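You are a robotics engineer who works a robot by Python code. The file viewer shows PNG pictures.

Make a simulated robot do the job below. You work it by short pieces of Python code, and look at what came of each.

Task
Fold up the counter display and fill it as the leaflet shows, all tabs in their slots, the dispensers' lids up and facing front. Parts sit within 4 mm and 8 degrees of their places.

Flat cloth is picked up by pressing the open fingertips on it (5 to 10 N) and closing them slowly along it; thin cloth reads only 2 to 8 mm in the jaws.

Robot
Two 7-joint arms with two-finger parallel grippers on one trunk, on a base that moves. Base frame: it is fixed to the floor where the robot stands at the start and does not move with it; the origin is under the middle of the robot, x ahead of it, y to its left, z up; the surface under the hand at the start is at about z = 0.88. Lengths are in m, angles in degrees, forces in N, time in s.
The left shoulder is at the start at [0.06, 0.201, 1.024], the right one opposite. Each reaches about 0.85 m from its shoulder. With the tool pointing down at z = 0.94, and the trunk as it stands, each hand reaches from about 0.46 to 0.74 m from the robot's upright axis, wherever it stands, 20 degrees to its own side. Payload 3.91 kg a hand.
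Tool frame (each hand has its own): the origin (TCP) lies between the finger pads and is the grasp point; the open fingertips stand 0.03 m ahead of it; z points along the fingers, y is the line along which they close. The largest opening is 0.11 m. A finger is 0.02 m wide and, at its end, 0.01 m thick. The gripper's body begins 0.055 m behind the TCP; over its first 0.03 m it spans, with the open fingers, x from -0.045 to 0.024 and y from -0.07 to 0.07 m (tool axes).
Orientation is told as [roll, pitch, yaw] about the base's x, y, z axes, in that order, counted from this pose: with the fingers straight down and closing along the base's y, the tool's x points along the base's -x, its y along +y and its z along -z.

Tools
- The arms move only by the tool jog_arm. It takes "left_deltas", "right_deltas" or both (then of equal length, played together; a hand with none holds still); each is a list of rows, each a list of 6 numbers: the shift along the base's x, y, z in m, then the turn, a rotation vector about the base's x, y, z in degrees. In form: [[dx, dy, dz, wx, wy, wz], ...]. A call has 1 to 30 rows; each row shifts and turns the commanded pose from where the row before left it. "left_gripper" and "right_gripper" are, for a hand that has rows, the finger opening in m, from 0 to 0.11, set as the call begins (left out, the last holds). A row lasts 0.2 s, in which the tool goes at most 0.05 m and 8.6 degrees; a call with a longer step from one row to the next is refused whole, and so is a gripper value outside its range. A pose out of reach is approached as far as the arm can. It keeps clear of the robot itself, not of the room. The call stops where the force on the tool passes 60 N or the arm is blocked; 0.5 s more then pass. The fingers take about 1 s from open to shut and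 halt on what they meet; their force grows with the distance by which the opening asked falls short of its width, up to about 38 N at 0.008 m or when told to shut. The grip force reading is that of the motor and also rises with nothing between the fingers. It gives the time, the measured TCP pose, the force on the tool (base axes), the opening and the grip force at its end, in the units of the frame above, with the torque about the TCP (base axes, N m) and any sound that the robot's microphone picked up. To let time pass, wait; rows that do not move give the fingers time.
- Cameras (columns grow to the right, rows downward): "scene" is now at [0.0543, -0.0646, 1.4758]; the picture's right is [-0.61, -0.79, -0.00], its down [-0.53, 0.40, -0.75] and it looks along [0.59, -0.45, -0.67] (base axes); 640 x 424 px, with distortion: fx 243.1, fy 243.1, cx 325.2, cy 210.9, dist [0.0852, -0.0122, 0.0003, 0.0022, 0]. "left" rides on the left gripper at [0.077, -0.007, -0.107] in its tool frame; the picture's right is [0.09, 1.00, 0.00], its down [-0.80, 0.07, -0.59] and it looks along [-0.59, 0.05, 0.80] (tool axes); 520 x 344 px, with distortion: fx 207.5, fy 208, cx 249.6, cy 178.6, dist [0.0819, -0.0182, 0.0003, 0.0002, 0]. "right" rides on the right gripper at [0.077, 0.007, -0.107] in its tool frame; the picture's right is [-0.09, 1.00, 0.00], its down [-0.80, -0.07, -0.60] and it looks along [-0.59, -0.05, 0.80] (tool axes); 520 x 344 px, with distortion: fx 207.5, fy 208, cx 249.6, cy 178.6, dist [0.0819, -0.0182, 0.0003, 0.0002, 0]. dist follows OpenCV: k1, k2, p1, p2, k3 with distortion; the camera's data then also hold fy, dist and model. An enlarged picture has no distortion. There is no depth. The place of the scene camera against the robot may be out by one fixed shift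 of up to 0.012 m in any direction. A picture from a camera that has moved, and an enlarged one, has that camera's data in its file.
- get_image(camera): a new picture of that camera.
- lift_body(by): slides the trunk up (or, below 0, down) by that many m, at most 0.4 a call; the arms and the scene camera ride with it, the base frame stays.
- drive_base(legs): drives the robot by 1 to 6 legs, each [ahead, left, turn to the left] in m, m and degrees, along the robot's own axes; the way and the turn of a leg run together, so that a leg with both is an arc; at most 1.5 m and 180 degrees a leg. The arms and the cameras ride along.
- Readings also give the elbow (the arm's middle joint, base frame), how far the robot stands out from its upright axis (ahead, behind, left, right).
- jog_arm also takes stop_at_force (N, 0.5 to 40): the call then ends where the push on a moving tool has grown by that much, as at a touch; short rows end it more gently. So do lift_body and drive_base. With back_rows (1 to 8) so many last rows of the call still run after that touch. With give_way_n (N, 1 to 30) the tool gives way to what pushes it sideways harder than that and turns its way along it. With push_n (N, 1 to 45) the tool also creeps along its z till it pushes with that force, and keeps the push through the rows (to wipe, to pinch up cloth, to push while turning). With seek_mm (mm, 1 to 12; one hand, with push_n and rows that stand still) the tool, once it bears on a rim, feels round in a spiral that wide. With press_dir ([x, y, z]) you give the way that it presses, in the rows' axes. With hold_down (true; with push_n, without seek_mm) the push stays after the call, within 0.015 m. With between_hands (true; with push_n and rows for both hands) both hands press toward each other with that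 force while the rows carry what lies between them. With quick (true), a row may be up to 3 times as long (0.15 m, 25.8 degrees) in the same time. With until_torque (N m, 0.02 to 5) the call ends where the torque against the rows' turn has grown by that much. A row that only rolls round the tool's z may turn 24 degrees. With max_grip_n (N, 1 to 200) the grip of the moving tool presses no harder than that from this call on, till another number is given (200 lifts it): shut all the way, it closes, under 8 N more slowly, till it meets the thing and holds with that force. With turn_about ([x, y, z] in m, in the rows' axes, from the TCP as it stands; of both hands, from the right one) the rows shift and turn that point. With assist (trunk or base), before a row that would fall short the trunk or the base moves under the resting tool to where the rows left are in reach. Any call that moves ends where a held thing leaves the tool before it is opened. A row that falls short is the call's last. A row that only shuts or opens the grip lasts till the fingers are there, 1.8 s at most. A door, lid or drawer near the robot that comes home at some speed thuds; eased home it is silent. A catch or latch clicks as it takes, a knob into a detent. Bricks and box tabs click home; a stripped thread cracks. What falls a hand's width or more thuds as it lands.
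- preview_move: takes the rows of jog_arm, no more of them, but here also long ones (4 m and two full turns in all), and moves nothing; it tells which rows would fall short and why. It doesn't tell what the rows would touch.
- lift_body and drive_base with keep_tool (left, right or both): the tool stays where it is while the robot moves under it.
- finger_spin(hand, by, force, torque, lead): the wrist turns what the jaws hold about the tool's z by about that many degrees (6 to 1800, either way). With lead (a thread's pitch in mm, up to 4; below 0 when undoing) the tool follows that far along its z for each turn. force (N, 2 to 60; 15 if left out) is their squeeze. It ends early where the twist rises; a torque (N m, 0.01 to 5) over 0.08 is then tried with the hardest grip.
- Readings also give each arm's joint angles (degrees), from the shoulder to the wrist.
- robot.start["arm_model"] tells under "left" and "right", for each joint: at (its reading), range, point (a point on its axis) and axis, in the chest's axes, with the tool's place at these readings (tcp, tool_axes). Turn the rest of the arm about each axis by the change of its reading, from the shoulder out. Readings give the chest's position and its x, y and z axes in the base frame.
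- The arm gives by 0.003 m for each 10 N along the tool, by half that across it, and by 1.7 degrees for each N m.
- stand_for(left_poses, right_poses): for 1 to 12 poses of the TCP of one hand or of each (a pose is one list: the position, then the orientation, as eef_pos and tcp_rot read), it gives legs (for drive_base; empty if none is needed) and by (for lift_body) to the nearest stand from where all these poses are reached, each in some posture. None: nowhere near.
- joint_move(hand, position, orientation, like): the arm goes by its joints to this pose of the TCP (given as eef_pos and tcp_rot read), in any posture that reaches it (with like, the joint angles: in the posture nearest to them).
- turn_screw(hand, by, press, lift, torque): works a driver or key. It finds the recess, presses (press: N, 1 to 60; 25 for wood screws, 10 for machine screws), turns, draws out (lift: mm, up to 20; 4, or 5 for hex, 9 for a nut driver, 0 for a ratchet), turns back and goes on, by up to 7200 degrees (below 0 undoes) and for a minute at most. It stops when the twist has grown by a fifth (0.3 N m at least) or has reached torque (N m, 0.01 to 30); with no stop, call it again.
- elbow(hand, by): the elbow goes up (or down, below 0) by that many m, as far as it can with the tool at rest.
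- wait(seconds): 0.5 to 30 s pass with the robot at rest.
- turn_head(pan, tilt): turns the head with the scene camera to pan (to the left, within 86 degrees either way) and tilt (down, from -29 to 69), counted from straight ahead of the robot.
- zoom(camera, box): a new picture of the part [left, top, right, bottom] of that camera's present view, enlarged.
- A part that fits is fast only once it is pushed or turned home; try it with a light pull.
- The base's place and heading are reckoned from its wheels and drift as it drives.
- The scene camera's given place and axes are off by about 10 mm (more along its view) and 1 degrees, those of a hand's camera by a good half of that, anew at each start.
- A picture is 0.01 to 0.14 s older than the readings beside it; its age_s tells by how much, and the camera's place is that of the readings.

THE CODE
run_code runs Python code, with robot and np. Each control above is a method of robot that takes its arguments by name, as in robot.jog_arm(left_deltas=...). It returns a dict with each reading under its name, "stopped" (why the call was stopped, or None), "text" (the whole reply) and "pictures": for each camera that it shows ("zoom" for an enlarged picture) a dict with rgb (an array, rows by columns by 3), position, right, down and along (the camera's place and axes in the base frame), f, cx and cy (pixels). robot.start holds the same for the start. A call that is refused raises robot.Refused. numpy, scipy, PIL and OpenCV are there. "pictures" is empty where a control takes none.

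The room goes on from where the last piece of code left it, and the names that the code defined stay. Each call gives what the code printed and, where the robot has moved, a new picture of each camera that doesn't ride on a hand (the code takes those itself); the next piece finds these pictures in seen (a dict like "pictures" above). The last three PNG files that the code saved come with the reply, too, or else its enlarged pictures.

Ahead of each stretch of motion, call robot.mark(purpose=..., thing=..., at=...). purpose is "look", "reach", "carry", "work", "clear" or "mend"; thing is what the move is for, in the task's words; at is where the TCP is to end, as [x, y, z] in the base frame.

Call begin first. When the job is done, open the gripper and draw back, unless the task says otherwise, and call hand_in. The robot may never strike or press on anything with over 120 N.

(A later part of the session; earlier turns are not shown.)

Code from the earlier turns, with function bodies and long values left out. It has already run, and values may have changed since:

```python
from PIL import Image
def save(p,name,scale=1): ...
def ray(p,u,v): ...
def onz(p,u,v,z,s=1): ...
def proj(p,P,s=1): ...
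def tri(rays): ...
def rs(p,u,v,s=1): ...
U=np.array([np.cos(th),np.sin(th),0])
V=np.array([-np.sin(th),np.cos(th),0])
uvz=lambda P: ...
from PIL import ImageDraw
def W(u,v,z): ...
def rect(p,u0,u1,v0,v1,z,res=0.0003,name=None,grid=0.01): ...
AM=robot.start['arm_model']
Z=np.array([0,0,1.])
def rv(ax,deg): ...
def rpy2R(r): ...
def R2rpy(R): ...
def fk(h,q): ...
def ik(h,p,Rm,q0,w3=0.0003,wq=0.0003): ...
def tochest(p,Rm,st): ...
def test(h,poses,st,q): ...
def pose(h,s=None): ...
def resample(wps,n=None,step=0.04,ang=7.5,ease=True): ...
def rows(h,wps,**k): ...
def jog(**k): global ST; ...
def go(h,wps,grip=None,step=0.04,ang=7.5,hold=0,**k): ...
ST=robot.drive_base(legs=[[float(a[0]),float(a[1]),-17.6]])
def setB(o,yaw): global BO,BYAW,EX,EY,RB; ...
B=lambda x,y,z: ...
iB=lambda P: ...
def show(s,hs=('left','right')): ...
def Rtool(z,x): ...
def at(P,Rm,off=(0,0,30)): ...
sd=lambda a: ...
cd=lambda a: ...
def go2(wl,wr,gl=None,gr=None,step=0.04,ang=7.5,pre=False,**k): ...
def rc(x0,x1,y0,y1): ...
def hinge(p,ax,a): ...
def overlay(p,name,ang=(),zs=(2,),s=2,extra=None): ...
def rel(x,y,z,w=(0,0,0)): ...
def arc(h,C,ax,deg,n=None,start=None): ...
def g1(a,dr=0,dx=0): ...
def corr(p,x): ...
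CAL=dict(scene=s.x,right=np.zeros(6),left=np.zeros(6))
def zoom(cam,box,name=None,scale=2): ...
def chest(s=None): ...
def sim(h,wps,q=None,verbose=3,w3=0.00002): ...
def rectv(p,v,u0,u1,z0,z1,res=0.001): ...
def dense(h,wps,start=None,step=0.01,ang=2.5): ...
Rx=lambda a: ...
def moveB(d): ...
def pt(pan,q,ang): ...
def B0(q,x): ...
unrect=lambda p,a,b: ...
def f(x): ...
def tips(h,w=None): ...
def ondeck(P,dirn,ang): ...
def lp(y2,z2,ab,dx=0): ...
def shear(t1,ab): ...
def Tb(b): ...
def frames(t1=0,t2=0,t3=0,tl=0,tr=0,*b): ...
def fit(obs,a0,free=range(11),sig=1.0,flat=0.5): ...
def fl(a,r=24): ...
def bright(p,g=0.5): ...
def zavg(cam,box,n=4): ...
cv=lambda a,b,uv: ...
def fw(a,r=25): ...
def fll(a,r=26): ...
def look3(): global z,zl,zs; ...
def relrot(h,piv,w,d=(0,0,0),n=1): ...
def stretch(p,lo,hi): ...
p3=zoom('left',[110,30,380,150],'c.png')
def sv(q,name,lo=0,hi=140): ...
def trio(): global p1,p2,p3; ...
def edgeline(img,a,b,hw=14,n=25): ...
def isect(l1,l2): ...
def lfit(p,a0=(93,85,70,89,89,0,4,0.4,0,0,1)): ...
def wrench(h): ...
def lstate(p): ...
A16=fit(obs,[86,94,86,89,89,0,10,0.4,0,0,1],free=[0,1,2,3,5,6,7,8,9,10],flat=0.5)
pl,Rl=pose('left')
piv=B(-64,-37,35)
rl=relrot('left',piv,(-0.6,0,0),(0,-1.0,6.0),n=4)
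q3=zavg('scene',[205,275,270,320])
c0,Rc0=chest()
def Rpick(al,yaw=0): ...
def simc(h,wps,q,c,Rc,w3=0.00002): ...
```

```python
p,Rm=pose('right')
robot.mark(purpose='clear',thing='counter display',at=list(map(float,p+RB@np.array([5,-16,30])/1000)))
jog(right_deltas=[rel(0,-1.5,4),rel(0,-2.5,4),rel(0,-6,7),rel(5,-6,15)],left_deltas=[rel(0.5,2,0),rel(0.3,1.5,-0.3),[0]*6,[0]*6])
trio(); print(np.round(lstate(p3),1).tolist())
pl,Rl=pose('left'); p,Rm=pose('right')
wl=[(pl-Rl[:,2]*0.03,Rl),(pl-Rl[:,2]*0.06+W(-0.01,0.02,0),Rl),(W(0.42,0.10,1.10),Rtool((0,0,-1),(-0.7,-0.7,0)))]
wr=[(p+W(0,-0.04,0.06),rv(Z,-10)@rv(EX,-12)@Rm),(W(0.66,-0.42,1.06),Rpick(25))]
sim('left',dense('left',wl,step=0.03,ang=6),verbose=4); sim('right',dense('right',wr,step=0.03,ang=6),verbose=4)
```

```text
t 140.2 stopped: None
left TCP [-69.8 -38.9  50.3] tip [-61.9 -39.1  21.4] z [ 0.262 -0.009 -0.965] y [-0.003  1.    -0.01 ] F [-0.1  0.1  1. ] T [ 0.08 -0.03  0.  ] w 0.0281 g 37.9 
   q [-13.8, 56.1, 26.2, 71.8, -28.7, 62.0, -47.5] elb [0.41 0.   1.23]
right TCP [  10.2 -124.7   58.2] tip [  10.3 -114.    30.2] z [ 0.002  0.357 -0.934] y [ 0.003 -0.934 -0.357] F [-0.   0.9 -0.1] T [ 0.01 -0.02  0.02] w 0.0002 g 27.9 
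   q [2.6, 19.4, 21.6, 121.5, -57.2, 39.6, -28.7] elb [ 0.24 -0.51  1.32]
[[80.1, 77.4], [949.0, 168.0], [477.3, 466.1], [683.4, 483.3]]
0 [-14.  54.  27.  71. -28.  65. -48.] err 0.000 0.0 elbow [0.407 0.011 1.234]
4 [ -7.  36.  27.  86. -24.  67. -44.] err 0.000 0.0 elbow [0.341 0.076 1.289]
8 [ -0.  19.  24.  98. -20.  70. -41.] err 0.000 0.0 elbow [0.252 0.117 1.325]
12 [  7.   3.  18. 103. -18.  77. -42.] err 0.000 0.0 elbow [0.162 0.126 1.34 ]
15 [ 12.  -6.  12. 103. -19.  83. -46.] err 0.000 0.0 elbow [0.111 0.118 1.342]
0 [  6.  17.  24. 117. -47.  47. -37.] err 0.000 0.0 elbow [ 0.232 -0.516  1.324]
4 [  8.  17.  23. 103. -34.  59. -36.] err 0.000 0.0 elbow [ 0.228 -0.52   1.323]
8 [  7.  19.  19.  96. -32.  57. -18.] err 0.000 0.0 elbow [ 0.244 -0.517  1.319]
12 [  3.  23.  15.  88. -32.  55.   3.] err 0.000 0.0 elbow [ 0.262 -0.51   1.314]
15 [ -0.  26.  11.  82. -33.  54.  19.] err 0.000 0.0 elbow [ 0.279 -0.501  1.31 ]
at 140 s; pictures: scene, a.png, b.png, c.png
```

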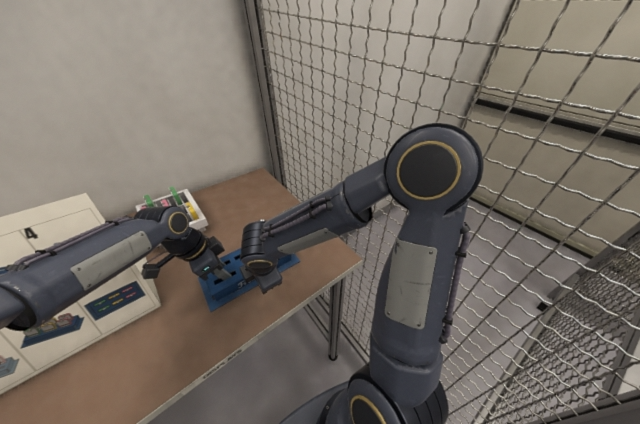

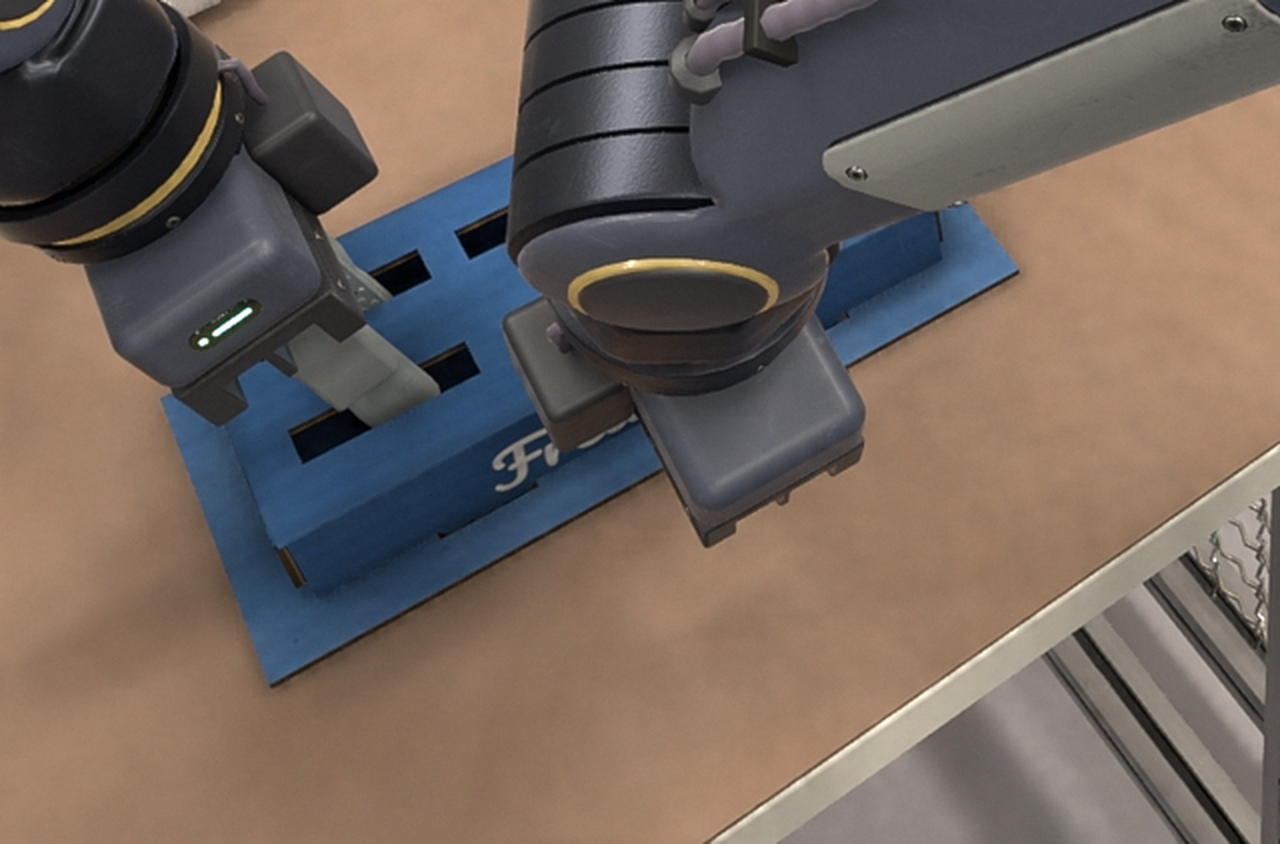

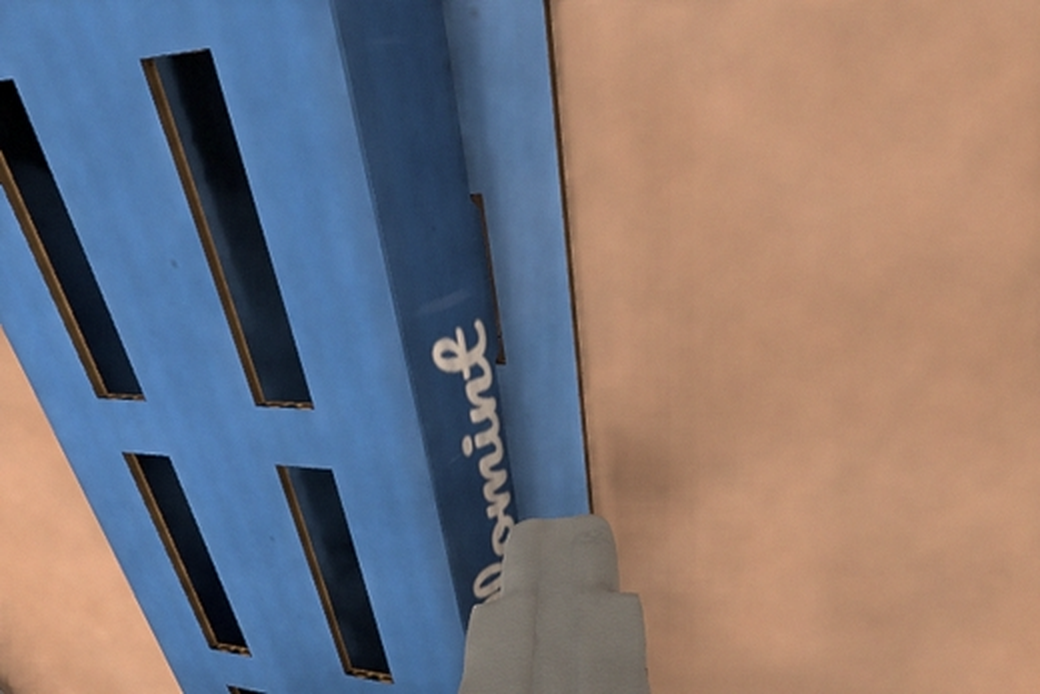

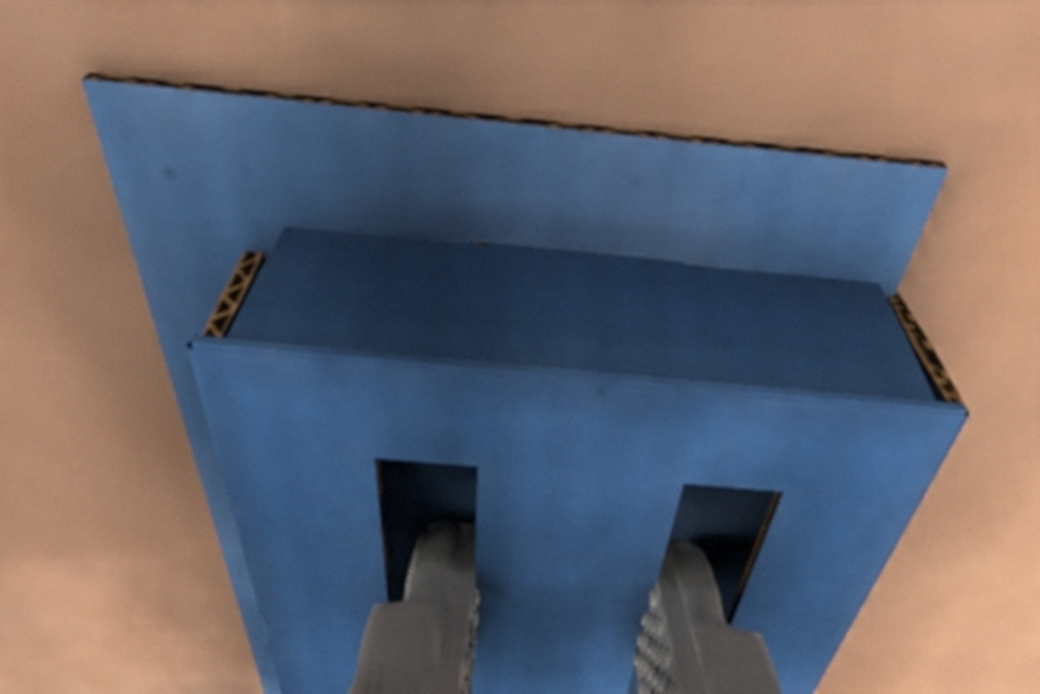

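```python
pl,Rl=pose('left'); p,Rm=pose('right')
P1=pl-Rl[:,2]*0.026
Rpark=Rtool((0,0,-1),(-0.94,-0.34,0))
rl=[[0]*6]*4+resample([(pl,Rl),(pl-Rl[:,2]*0.008,Rl)],n=1)+resample([(pl-Rl[:,2]*0.008,Rl),(P1,Rl)],n=1)+resample([(P1,Rl),(pl-Rl[:,2]*0.06+W(-0.01,0.02,0),Rl),(W(0.43,0.08,1.10),Rpark)],n=12)
rr=[[0]*6]*2+resample([(p,Rm),(p+W(0,-0.04,0.06),rv(Z,-10)@rv(EX,-12)@Rm),(W(0.66,-0.42,1.06),Rpick(25))],n=16)
print(robot.preview_move(left_deltas=rl,right_deltas=rr)['text'][:400]); print(np.max([np.linalg.norm(r[:3]) for r in rl+rr]),np.max([np.linalg.norm(r[3:]) for r in rl+rr]))
robot.mark(purpose='clear',thing='counter display',at=list(map(float,W(0.43,0.08,1.10))))
jog(left_deltas=rl,right_deltas=rr,left_gripper=0.034,right_gripper=0.03,max_grip_n=200)
pt1=zoom('scene',[130,180,215,250],'a.png'); pd1=zoom('scene',[190,230,320,330],'b.png'); pr=corr(robot.get_image(camera='right')['pictures']['right'],CAL['right']); save(pr,'c.png',2)
```

```text
every row is in reach
0.0384029145198273 6.250623474491237
t 145.4 stopped: None
left TCP [-415.6 -228.8  221.8] tip [-415.7 -228.8  191.8] z [-0.002 -0.001 -1.   ] y [-0.334  0.943  0.   ] F [ 0.4 -0.1 -1.3] T [-0.01  0.02  0.02] w 0.0339 g 0.1 
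   q [13.7, -3.6, 17.8, 101.9, -19.1, 83.3, -66.6] elb [0.12 0.12 1.34]
right TCP [ 65.6  35.6 179.8] tip [ 64.5  48.3 152.6] z [-0.036  0.421 -0.906] y [-0.997 -0.074  0.005] F [ 0.5  0.5 -0.9] T [-0.02  0.    0.  ] w 0.0298 g 0.1 
   q [-0.1, 25.7, 10.7, 81.6, -32.7, 53.8, 18.4] elb [ 0.28 -0.5   1.31]
at 145 s; pictures: scene, a.png, b.png, c.png
```

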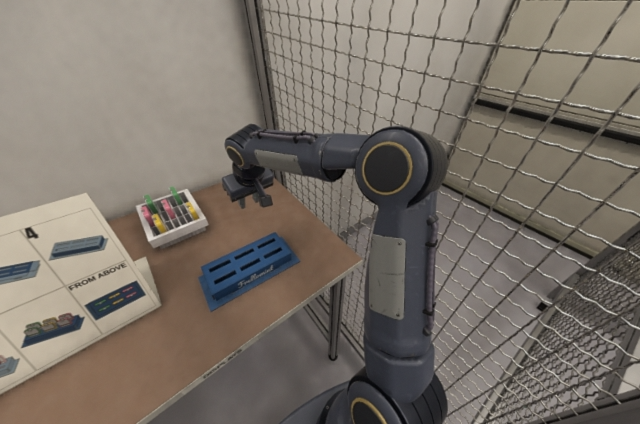

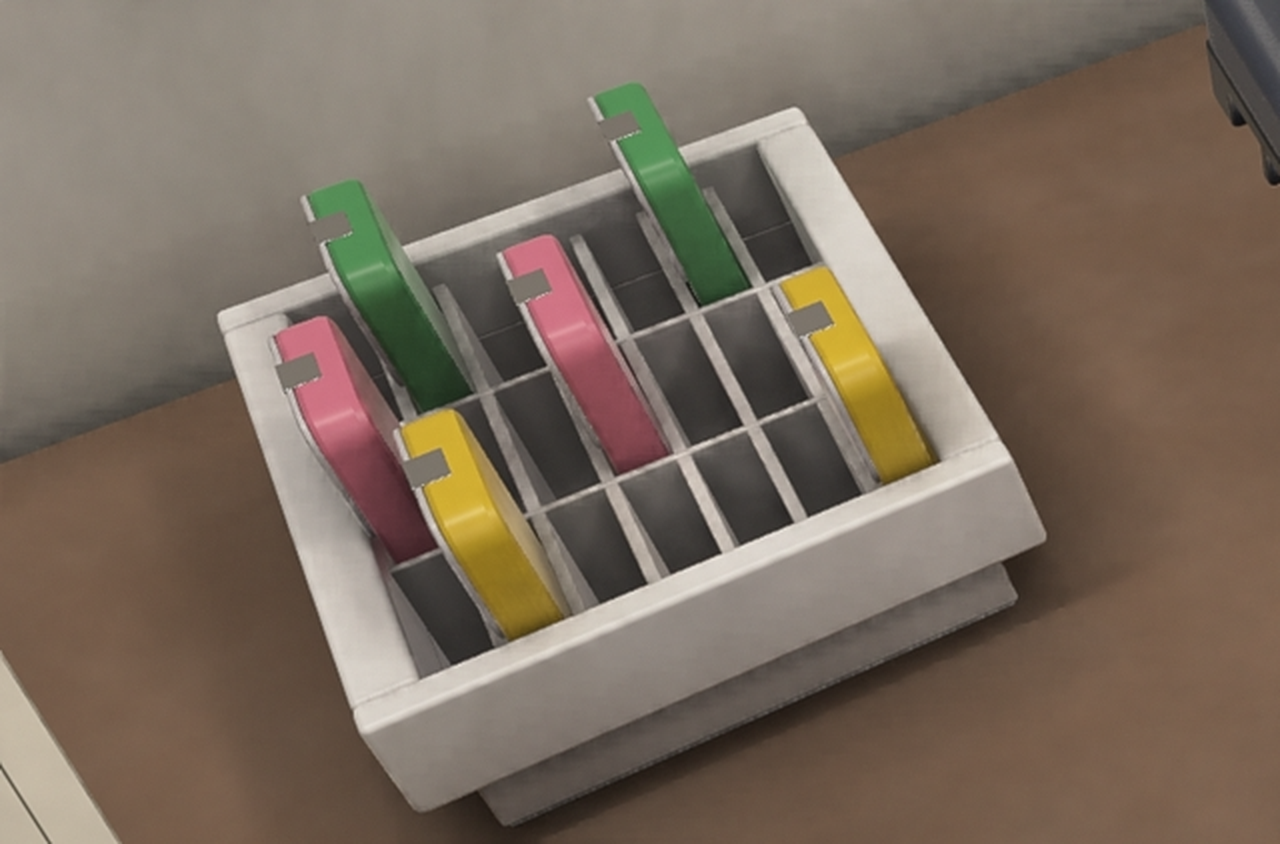

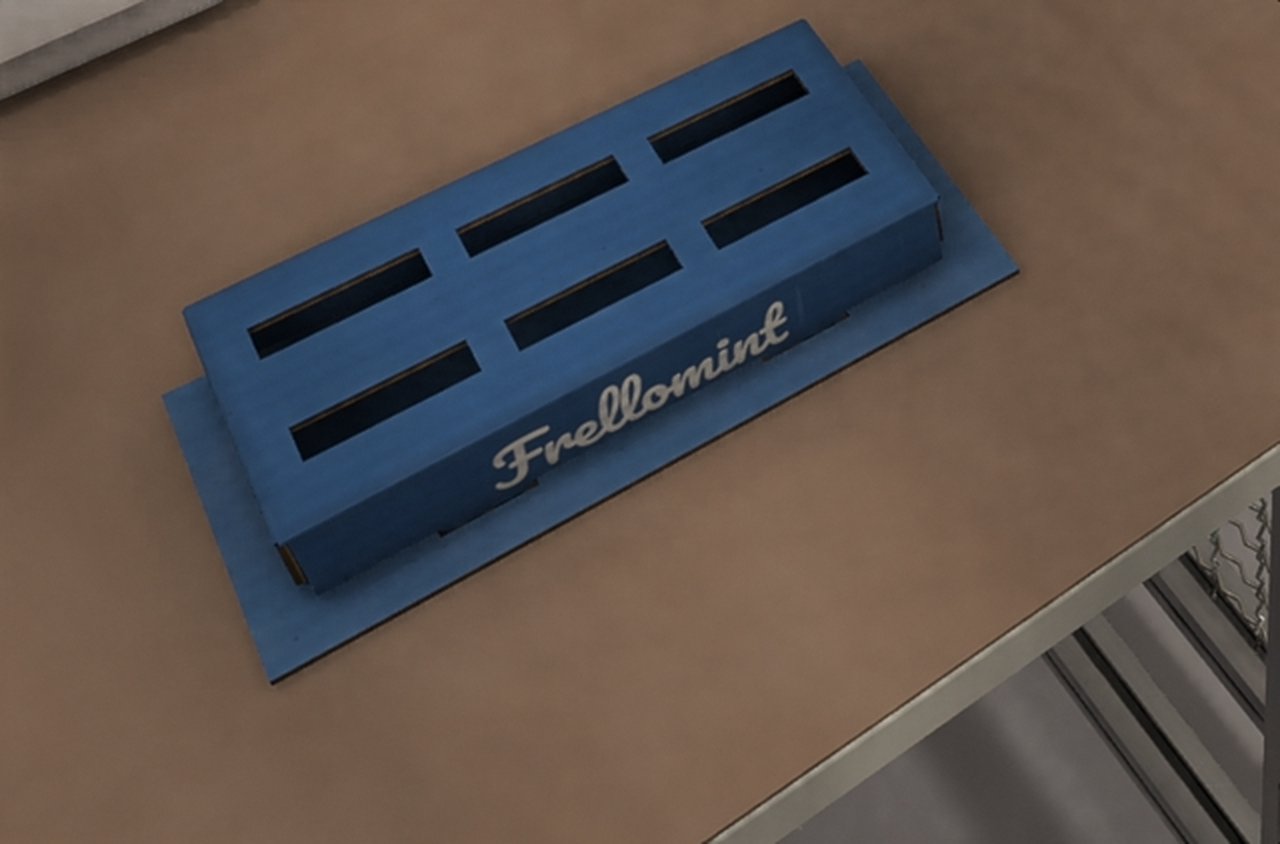

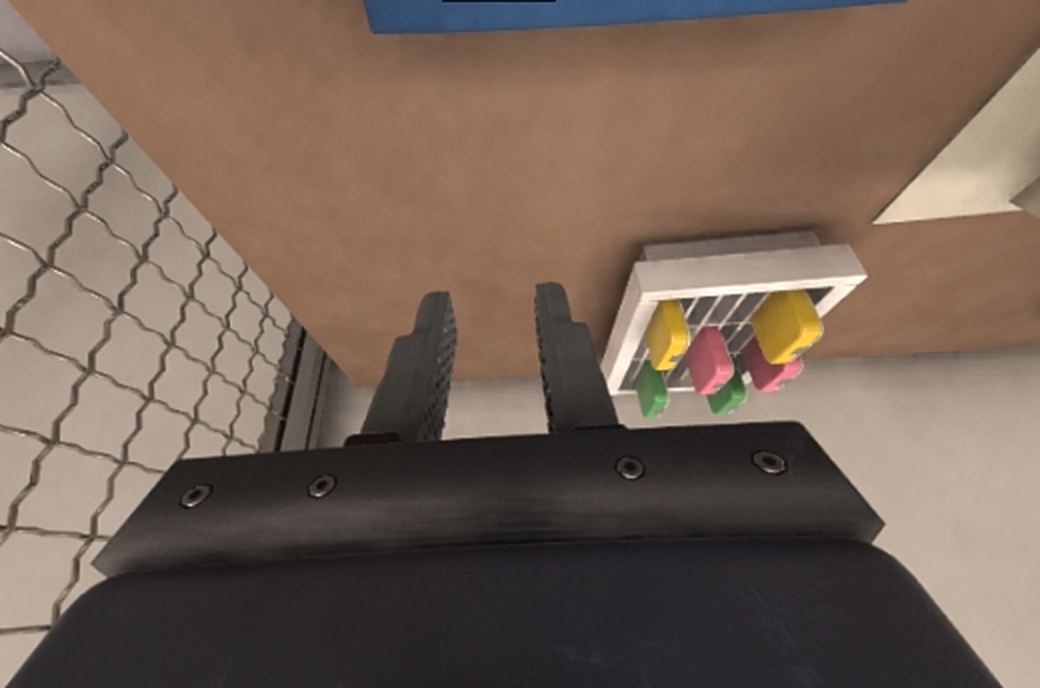

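```python
pr1=zoom('right',[298,110,440,215],'a.png'); _=zoom('scene',[75,262,155,330],'b.png'); _=zoom('scene',[15,298,95,360],'c.png')
```

```text
at 145 s; pictures: a.png, b.png, c.png
```

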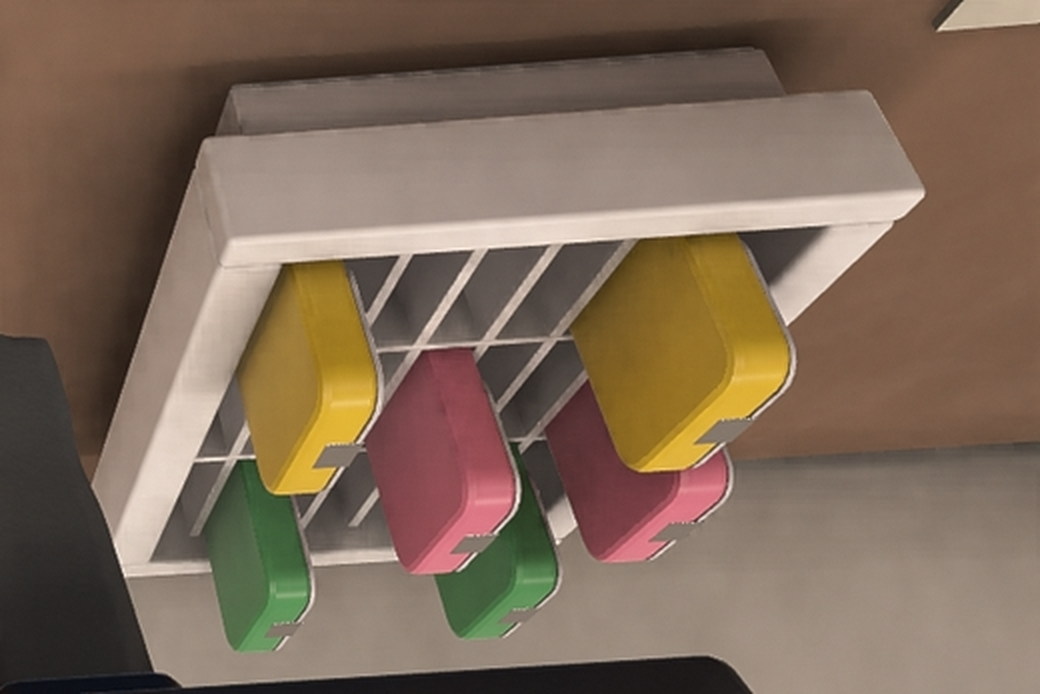

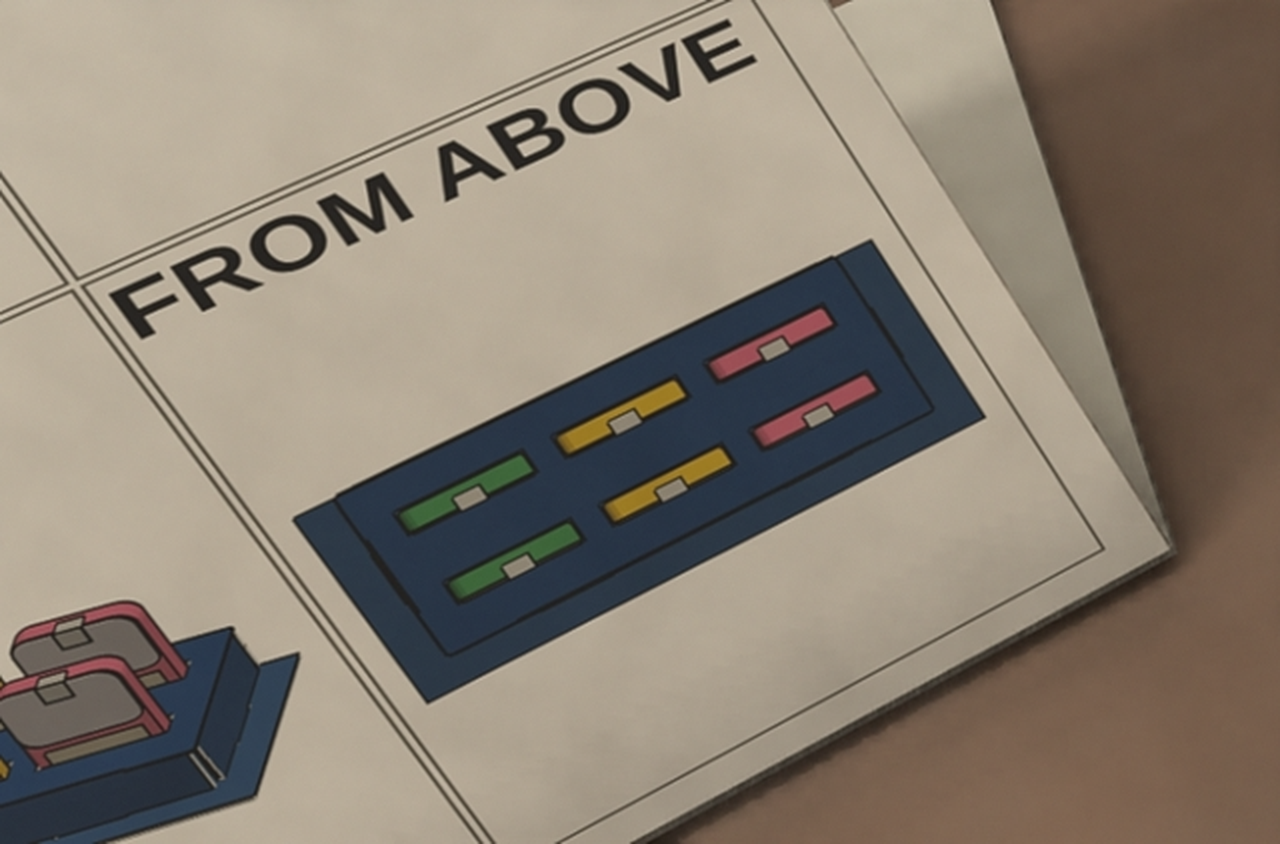

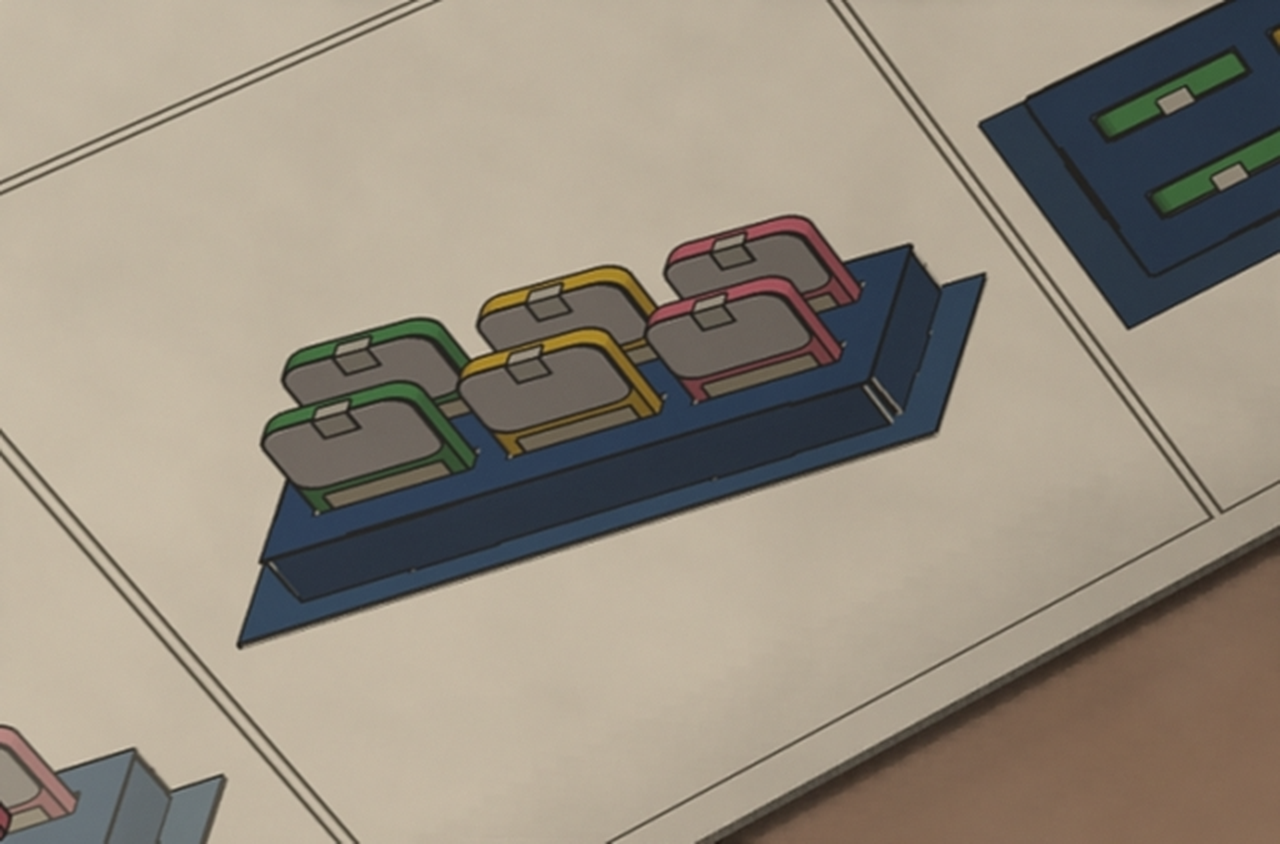

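```python
M={'GL':((331,227),(518,616)),'GR':((619,126),(283,631)),'PL':((297,371),(675,532)),'PM':((529,287),(473,544)),'YL':((426,468),(725,431)),'YR':((809,319),(338,456)),
'GLi':((350,222),(504,617)),'YRi':((828,312),(319,457)),'YLi':((446,461),(707,432)),
'rimFL':((362,733),(923,192)),'rimFR':((1008,457),(231,240)),'rimBR':((797,109),(124,578)),'footFL':((508,826),(761,47)),'footFR':((1017,601),(232,86))}
TP={}
for k,(a,b) in M.items():
    P,e=tri([rs(pt1,*a),rs(pr1,*b)]); TP[k]=P; print(k,np.round(uvz(P),4),np.round(np.array(e)*1000,1))
zt=TP['rimFR'][2]
for k,a in dict(BL=(219,313),BR=(797,109),FL=(362,733),FR=(1008,457)).items(): print(k,np.round(uvz(onz(pt1,*a,zt,2)),4))
SL=[((-95.7,52.8),(247,328)),((-95.7,67.2),(260,359)),((-40.3,52.8),(419,247)),((-40.3,67.2),(433,275)),((-27.7,52.8),(456,230)),((-27.7,67.2),(471,257)),((27.7,52.8),(613,155)),((27.7,67.2),(628,180)),((40.3,52.8),(648,139)),((40.3,67.2),(663,163)),((95.7,52.8),(792,69)),((95.7,67.2),(809,93)),
((-95.7,96.8),(289,429)),((-95.7,111.2),(303,462)),((-40.3,96.8),(466,339)),((-40.3,111.2),(481,370)),((-27.7,96.8),(504,321)),((-27.7,111.2),(520,350)),((27.7,96.8),(666,239)),((27.7,111.2),(683,267)),((40.3,96.8),(701,222)),((40.3,111.2),(718,249)),((95.7,96.8),(850,146)),((95.7,111.2),(868,172))]
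obs=[(pd1,'deck',q+(0,),uv) for q,uv in SL]+[(pd1,'base',(-128,-119,2.4),(271,682)),(pd1,'base',(128,-119,2.4),(1019,269)),(pd1,'base',(-128,0,2.4),(162,397)),(pd1,'base',(128,0,2.4),(860,60))]
A17=fit(obs,A16,free=[0,1,5,6,7,8,9,10],flat=1,sig=0.3)
```

```text
GL [ 0.6859 -0.2766  1.1044] [41.2 41.2]
GR [ 0.6266 -0.3649  1.1165] [16.4 16.4]
PL [ 0.6627 -0.2477  1.0835] [54.4 54.4]
PM [ 0.6185 -0.3245  1.0942] [40.6 40.6]
YL [ 0.6143 -0.2703  1.0681] [61.8 61.8]
YR [ 0.5232 -0.3927  1.1018] [34.3 34.3]
GLi [ 0.682  -0.2826  1.105 ] [40.2 40.2]
YRi [ 0.5172 -0.3974  1.1041] [32.1 32.1]
YLi [ 0.6106 -0.2771  1.0692] [61. 61.]
rimFL [ 0.5957 -0.2096  1.0182] [86.3 86.3]
rimFR [ 0.431  -0.4199  1.1279] [55.1 55.1]
rimBR [ 0.5715 -0.406   1.121 ] [0.5 0.5]
footFL [ 0.5637 -0.2371  0.9927] [101.2 101.2]
footFR [ 0.4214 -0.4071  1.1253] [84.8 84.8]
BL [ 0.6928 -0.1974  1.1279]
BR [ 0.6904 -0.2969  1.1279]
FL [ 0.5676 -0.1954  1.1279]
FR [ 0.5668 -0.295   1.1279]
angles [85.  94.3 87.8 89.  89. ] base [-0.63  6.22  1.84 -0.34 -0.03  0.35] offs [-0.  -0.   1.4] 
res mm [ 0.7  0.3  0.7  0.3  0.   0.2  0.3  0.5  0.  -0.1  0.1  0.4 -0.2  0.   0.4  0.6 -0.5 -0.1  0.2  0.6 -0.4  0.2 -0.   0.4  0.4 -0.8  0.4 -0.6 -0.2 -0.2  0.2 -0.1 -0.1 -0.6  0.   0.  -0.5 -0.2 -0.2
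  0.1 -0.5 -0.4 -0.1  0.1 -0.9  0.2 -0.4  0.4  0.2 -0.1 -0.1  0.2  0.9 -0.4 -0.5  0. ]
at 145 s; pictures: none, as the robot has not moved
```

```python
for k,(a,b) in M.items():
    P,e=tri([rs(pt1,*a,2),rs(pr1,*b,2)]); TP[k]=P; print(k,np.round(uvz(P),4),np.round(np.array(e)*1000,1))
zt=TP['rimFR'][2]
for k,a in dict(BL=(219,313),BR=(797,109),FL=(362,733),FR=(1008,457)).items(): print(k,np.round(uvz(onz(pt1,*a,zt,2)),4))
for k in('footFL','footFR'): print(k,np.round(uvz(onz(pt1,*M[k][0],0.88,2)),4),np.round(uvz(onz(pr1,*M[k][1],0.88,2)),4))
```

```text
GL [ 0.9757 -0.2006  0.9646] [0.7 0.7]
GR [ 0.9748 -0.2741  0.9647] [1.1 1.1]
PL [ 0.9161 -0.1811  0.9648] [0.4 0.4]
PM [ 0.9155 -0.2361  0.9644] [0.6 0.6]
YL [ 0.8556 -0.1984  0.965 ] [0.1 0.1]
YR [ 0.8556 -0.29    0.9641] [0.3 0.3]
GLi [ 0.9749 -0.2052  0.9648] [0.9 0.9]
YRi [ 0.8552 -0.2947  0.9643] [0.3 0.3]
YLi [ 0.8551 -0.2029  0.9651] [0.1 0.1]
rimFL [ 0.8178 -0.1601  0.9265] [0.2 0.2]
rimFR [ 0.8178 -0.3164  0.925 ] [0.6 0.6]
rimBR [ 0.9942 -0.3179  0.9363] [0.5 0.5]
footFL [ 0.8241 -0.1734  0.8741] [0.6 0.6]
footFR [ 0.8249 -0.3041  0.8713] [0.6 0.6]
BL [ 1.0169 -0.1631  0.925 ]
BR [ 1.013  -0.3195  0.925 ]
FL [ 0.82   -0.1598  0.925 ]
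FR [ 0.8187 -0.3166  0.925 ]
footFL [ 0.8182 -0.1741  0.88  ] [ 0.8166 -0.1795  0.88  ]
footFR [ 0.8158 -0.3034  0.88  ] [ 0.8142 -0.308   0.88  ]
at 145 s; pictures: none, as the robot has not moved
```

```python
pl1=zoom('scene',[70,180,190,315],'a.png'); pl2=zoom('right',[415,10,520,125],'b.png'); pl3=corr(robot.get_image(camera='left')['pictures']['left'],CAL['left']); save(pl3,'c.png',2)
```

```text
at 145 s; pictures: a.png, b.png, c.png
```

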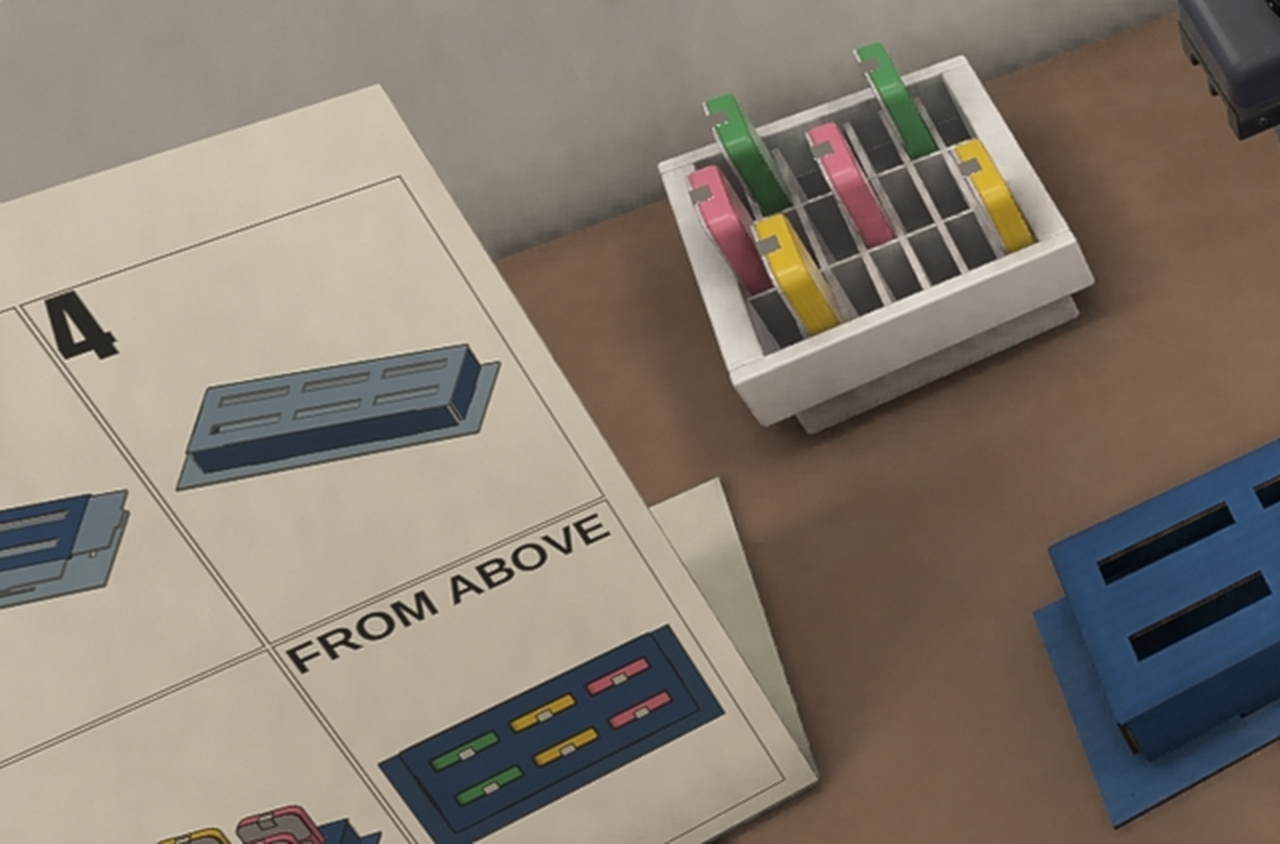

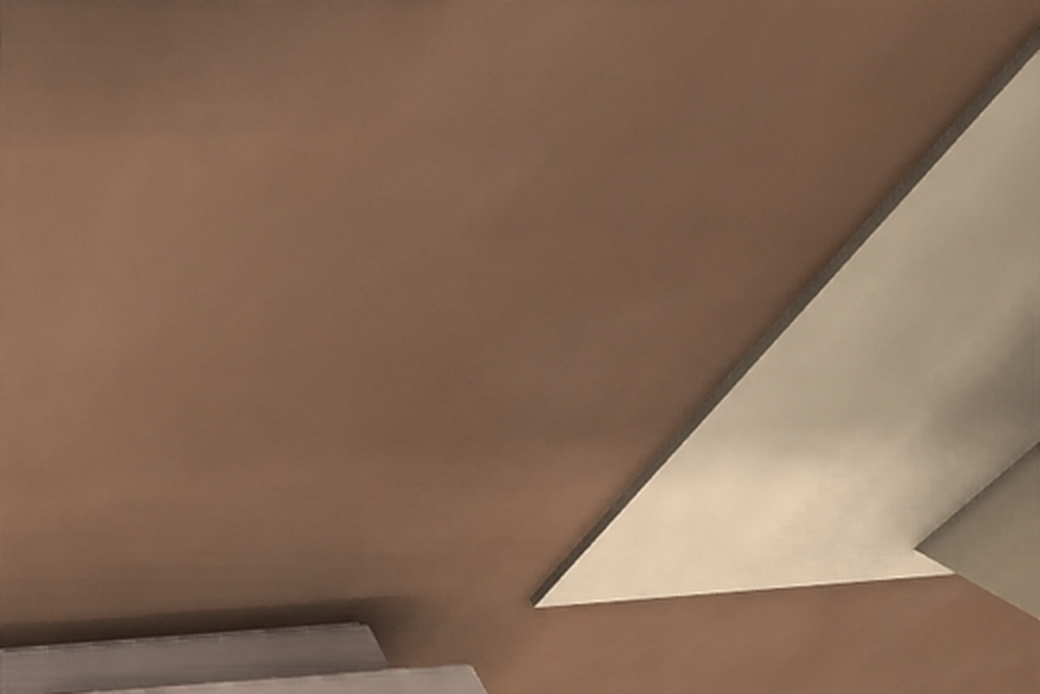

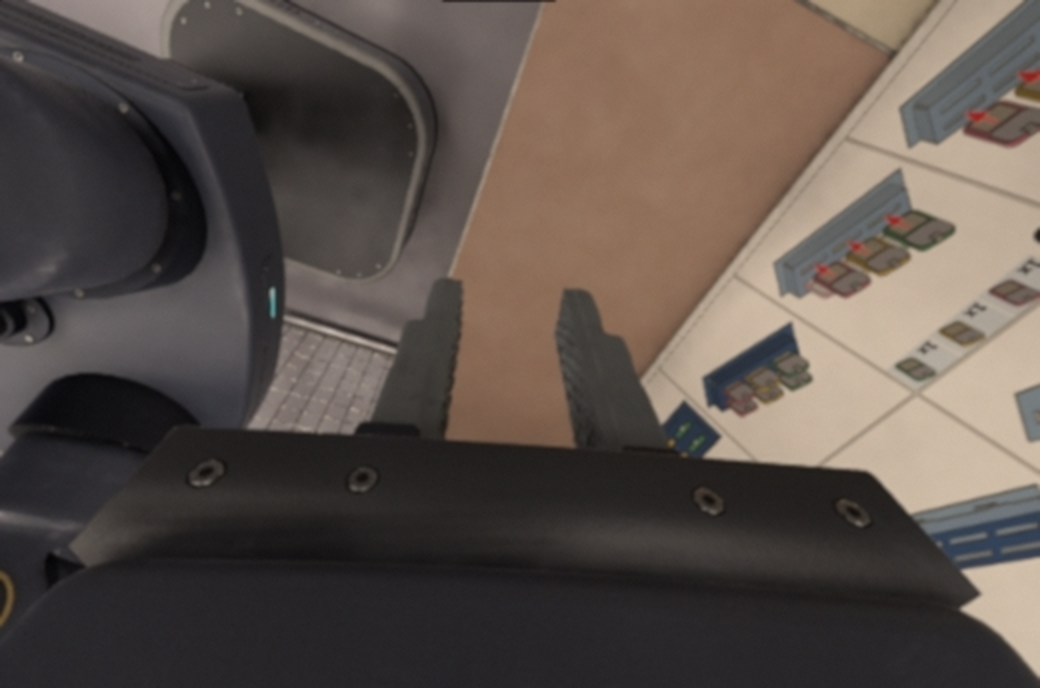

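```python
a=onz(pl1,718,477,0.882,2); b=onz(pl1,818,778,0.882,2); print('foot',np.round(uvz(a),4),np.round(uvz(b),4),'rightcam',np.round(uvz(onz(pl2,535,607,0.882,2)),4),np.round(uvz(onz(pl2,1038,50,0.882,2)),4))
n=np.cross(a-b,Z); o,d=rs(pl1,379,84,2); print('top corner on plane',np.round(uvz(o+d*((a-o)@n)/(d@n)),4),'cam',np.round(uvz(o),3))
for z in (1.05,1.08,1.11): print(z,np.round(uvz(onz(pl1,379,84,z,2)),4))
for nm,uv in [('trunk',(284,300)),('trunk l',(245,97)),('trunk r',(247,425)),('edge',(448,275)),('edge2',(541,3))]:
    print(nm,[np.round(uvz(onz(pl3,*uv,z,2)),3).tolist() for z in(0.80,0.88)])
print('base front',np.round(uvz(onz(pl3,436,150,0.2,2)),3))
for du,dv,dz,al in [(0.15,0.04,0,25),(0.17,0.04,0,25),(0.17,0.04,0.06,20),(0.19,0.04,0.06,15)]:
    c=c0+W(du,dv,dz); print('--',du,dv,dz,al)
    p,Rm=pose('right'); st=(p+W(du,dv,dz),Rm); q=np.array(ST['right_joint angles'])
    seq=[('far',at(W(0.978,-0.205,0.945),Rpick(al))),('farup',at(W(0.978,-0.205,1.03),Rpick(al))),('plBL',at(W(0.619,-0.284,0.93),Rpick(al,86))),('near',at(W(0.86,-0.29,1.0),Rpick(al))),('plFRup',at(W(0.566,-0.417,0.99),Rpick(al,86))),('plFR',at(W(0.566,-0.417,0.93),Rpick(al,86)))]
    for nm,w in seq:
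        o=simc('right',dense('right',[w],start=st,step=0.03,ang=7),q,c,Rc0); q=o[-1,:7]; st=w
        print(nm,np.round(q),'err %.3f'%o[:,7].max(),'elbow',np.round(o[-1,9:],2),'min v %.2f'%o[:,10].min())
```

```text
foot [ 0.8154 -0.1335  0.882 ] [ 0.6237 -0.1323  0.882 ] rightcam [ 0.8141 -0.1406  0.882 ] [ 0.6873 -0.1396  0.882 ]
top corner on plane [ 0.7728 -0.1333  1.1449] cam [ 0.127 -0.257  1.482]
1.05 [ 0.9547 -0.0983  1.05  ]
1.08 [ 0.8972 -0.1094  1.08  ]
1.11 [ 0.8397 -0.1204  1.11  ]
trunk [[0.261, -0.138, 0.8], [0.289, -0.081, 0.88]]
trunk l [[0.223, 0.041, 0.8], [0.259, 0.062, 0.88]]
trunk r [[0.23, -0.348, 0.8], [0.264, -0.249, 0.88]]
edge [[0.415, -0.047, 0.8], [0.412, -0.008, 0.88]]
edge2 [[0.42, 0.177, 0.8], [0.416, 0.171, 0.88]]
base front [ 0.332 -0.069  0.2  ]
-- 0.15 0.04 0 25
far [-16.  69.   9.  30. -37.  65.  24.] err 0.000 elbow [ 0.59 -0.32  1.17] min v -0.45
farup [-21.  76.  10.   2. -36.  84.  14.] err 0.000 elbow [ 0.59 -0.28  1.14] min v -0.31
plBL [ 35.  22.  46. 115. -14.  49. -69.] err 0.000 elbow [ 0.38 -0.53  1.29] min v -0.53
near [-10.  37.   9.  75. -38.  54.  30.] err 0.000 elbow [ 0.49 -0.42  1.29] min v -0.53
plFRup [  41.    0.   24.  112.    5.   68. -106.] err 0.000 elbow [ 0.28 -0.47  1.34] min v -0.50
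plFR [  42.    7.   23.  117.    3.   57. -108.] err 0.000 elbow [ 0.31 -0.49  1.33] min v -0.49
-- 0.17 0.04 0 25
far [-16.  64.   8.  41. -38.  61.  28.] err 0.000 elbow [ 0.6  -0.33  1.19] min v -0.45
farup [-19.  64.   9.  27. -36.  75.  22.] err 0.000 elbow [ 0.59 -0.32  1.2 ] min v -0.33
plBL [ 36.  18.  47. 119. -11.  47. -71.] err 0.000 elbow [ 0.39 -0.52  1.3 ] min v -0.52
near [-10.  34.  10.  80. -39.  52.  32.] err 0.000 elbow [ 0.49 -0.42  1.3 ] min v -0.52
plFRup [  38.   -3.   18.  115.    7.   69. -109.] err 0.000 elbow [ 0.29 -0.46  1.35] min v -0.49
plFR [  39.    3.   17.  120.    5.   57. -112.] err 0.000 elbow [ 0.32 -0.48  1.34] min v -0.48
-- 0.17 0.04 0.06 20
far [-14.  71.   8.  36. -36.  62.  26.] err 0.000 elbow [ 0.61 -0.32  1.22] min v -0.45
farup [-17.  69.  10.  25. -35.  75.  21.] err 0.000 elbow [ 0.61 -0.31  1.23] min v -0.32
plBL [ 31.  27.  42. 122. -28.  40. -58.] err 0.000 elbow [ 0.43 -0.53  1.34] min v -0.53
near [ -9.  40.   7.  80. -37.  50.  31.] err 0.000 elbow [ 0.52 -0.41  1.34] min v -0.53
plFRup [  46.    2.   28.  121.   -1.   56. -104.] err 0.000 elbow [ 0.31 -0.48  1.4 ] min v -0.51
plFR [  46.   11.   26.  125.   -7.   44. -103.] err 0.000 elbow [ 0.35 -0.51  1.38] min v -0.51
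-- 0.19 0.04 0.06 15
far [-14.  70.   9.  36. -34.  68.  25.] err 0.000 elbow [ 0.63 -0.33  1.22] min v -0.45
farup [-18.  69.  10.  24. -33.  81.  20.] err 0.000 elbow [ 0.63 -0.31  1.23] min v -0.32
plBL [ 23.  23.  36. 125. -30.  40. -52.] err 0.000 elbow [ 0.44 -0.51  1.36] min v -0.51
near [ -9.  40.   9.  79. -34.  56.  29.] err 0.000 elbow [ 0.54 -0.42  1.34] min v -0.51
plFRup [  35.   -2.   19.  125.   -5.   55. -100.] err 0.000 elbow [ 0.31 -0.46  1.4 ] min v -0.49
plFR [ 36.   7.  17. 130. -10.  42. -99.] err 0.000 elbow [ 0.36 -0.49  1.39] min v -0.49
at 145 s; pictures: none, as the robot has not moved
```

```python
im=Image.fromarray(bright(pl3,0.7)['rgb']).resize((1560,1032),Image.LANCZOS); d=ImageDraw.Draw(im)
for h in('left','right'):
    P0=np.array(AM[h]['point'][0]); ax=np.array(AM[h]['axis'][0]); ax=ax*np.sign(-ax[2])
    for t in np.arange(-0.15,0.201,0.05):
        P=c0+Rc0@(P0+ax*t); u,v=proj(pl3,P,3)[0]; d.ellipse([u-3,v-3,u+3,v+3],outline='red'); d.text((u+4,v),'%.2f'%P[2],fill='yellow')
for z in (0.70,0.75,0.80,0.85):
    for x in (0.10,0.15,0.20):
        P=c0+Rc0@np.array([x,0,0]); P[2]=z; u,v=proj(pl3,P,3)[0]; d.ellipse([u-3,v-3,u+3,v+3],outline='lime'); d.text((u+4,v),'%.2f/%.2f'%(x,z),fill='white')
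im.crop((0,0,900,900)).save('a.png')
```

```text
at 145 s; pictures: a.png
```

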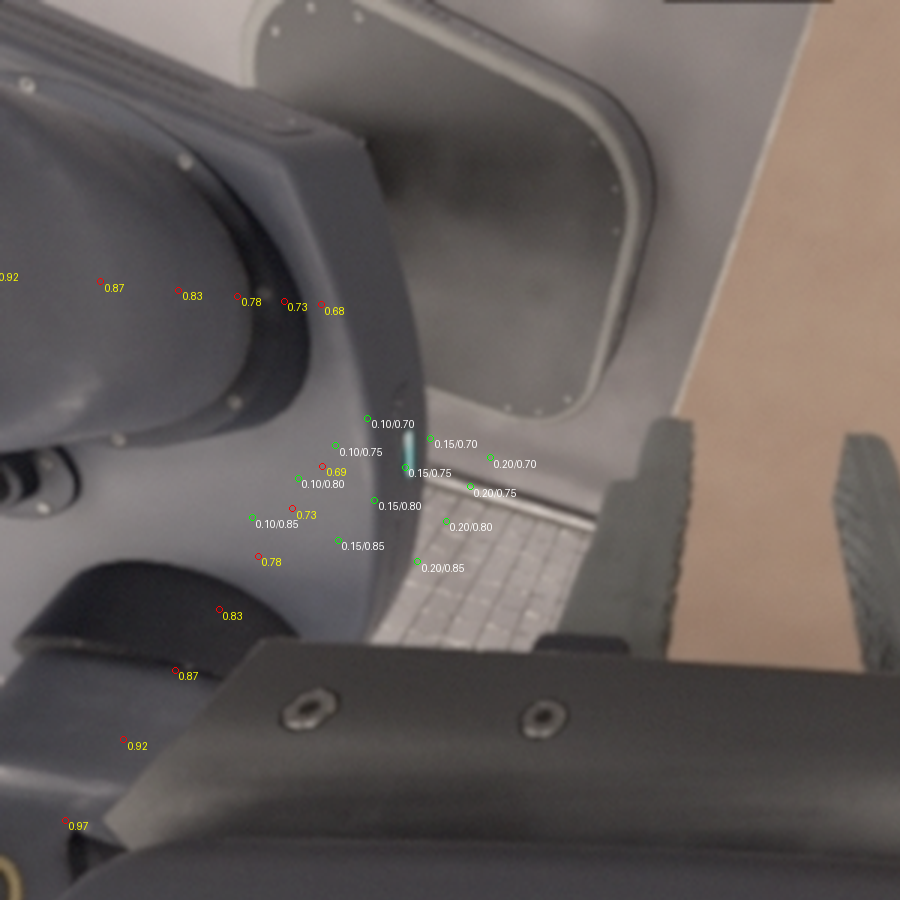

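```python
p,Rm=pose('right')
robot.mark(purpose='reach',thing='dispensers in the tray',at=list(map(float,p+W(0.15,0.04,0))))
ST=robot.drive_base(legs=[[0.149,0.043,0]]); show(ST); print(ST['text'][-330:])
ps=corr(robot.get_image(camera='scene')['pictures']['scene'],CAL['scene'])
def box(p,Ps,m=6):
    uv=proj(p,np.array(Ps)); H,Wd=p['rgb'].shape[:2]; return [max(0,uv[:,0].min()-m),max(0,uv[:,1].min()-m),min(Wd,uv[:,0].max()+m),min(H,uv[:,1].max()+m)]
BT=box(ps,[W(u,v,z) for u in(0.81,1.0) for v in(-0.16,-0.32) for z in(0.89,0.95)],3); BD=box(ps,[B(x,y,z) for x in(-128,128) for y in(-110,12) for z in(0,35)],3); print(BT,BD)
pt2=zoom('scene',BT,'a.png'); pd2=zoom('scene',BD,'b.png'); pr=corr(robot.get_image(camera='right')['pictures']['right'],CAL['right']); save(pr,'c.png',2)
```

```text
t 147.1 stopped: None
left TCP [-465.8  -84.6  219.5] tip [-465.8  -84.6  189.5] z [-0.002 -0.001 -1.   ] y [-0.334  0.943  0.   ] F [ 0.2 -0.7  0.3] T [ 0.01 -0.02  0.02] w 0.0339 g 0.0 
   q [13.7, -3.6, 17.7, 101.9, -19.1, 83.2, -66.8] elb [0.27 0.16 1.34]
right TCP [ 17.8 178.4 178.9] tip [ 16.8 191.  151.7] z [-0.033  0.421 -0.906] y [-0.997 -0.072  0.003] F [-0.   0.4  0.6] T [-0.04  0.02  0.  ] w 0.0298 g 0.1 
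   q [-0.1, 25.7, 10.8, 81.6, -32.7, 53.9, 18.4] elb [ 0.42 -0.46  1.31]
ght_elbow: [0.2714, -0.5627, 1.3133]
trunk travel left (down, up): [-0.468, 0.122]
robot x, y, heading: [0.1712, -0.2075, -18.0]
stands out: [0.61, 0.287, 0.377, 0.376]
chest position: [0.1706, -0.2111, 1.0251]
chest axes: [[0.9514, -0.308, -0.0019], [0.308, 0.9514, -0.0002], [0.0019, -0.0004, 1.0]]
head pan, tilt: [-37.4, 41.7]
[np.float64(154.04876538719682), np.float64(198.23668434122249), np.float64(244.10088860234666), np.float64(279.8793242386387)] [np.float64(226.9520871459777), np.float64(248.69743611548918), np.float64(346.8207690806866), np.float64(354.9846326471936)]
at 147 s; pictures: scene, a.png, b.png, c.png
```

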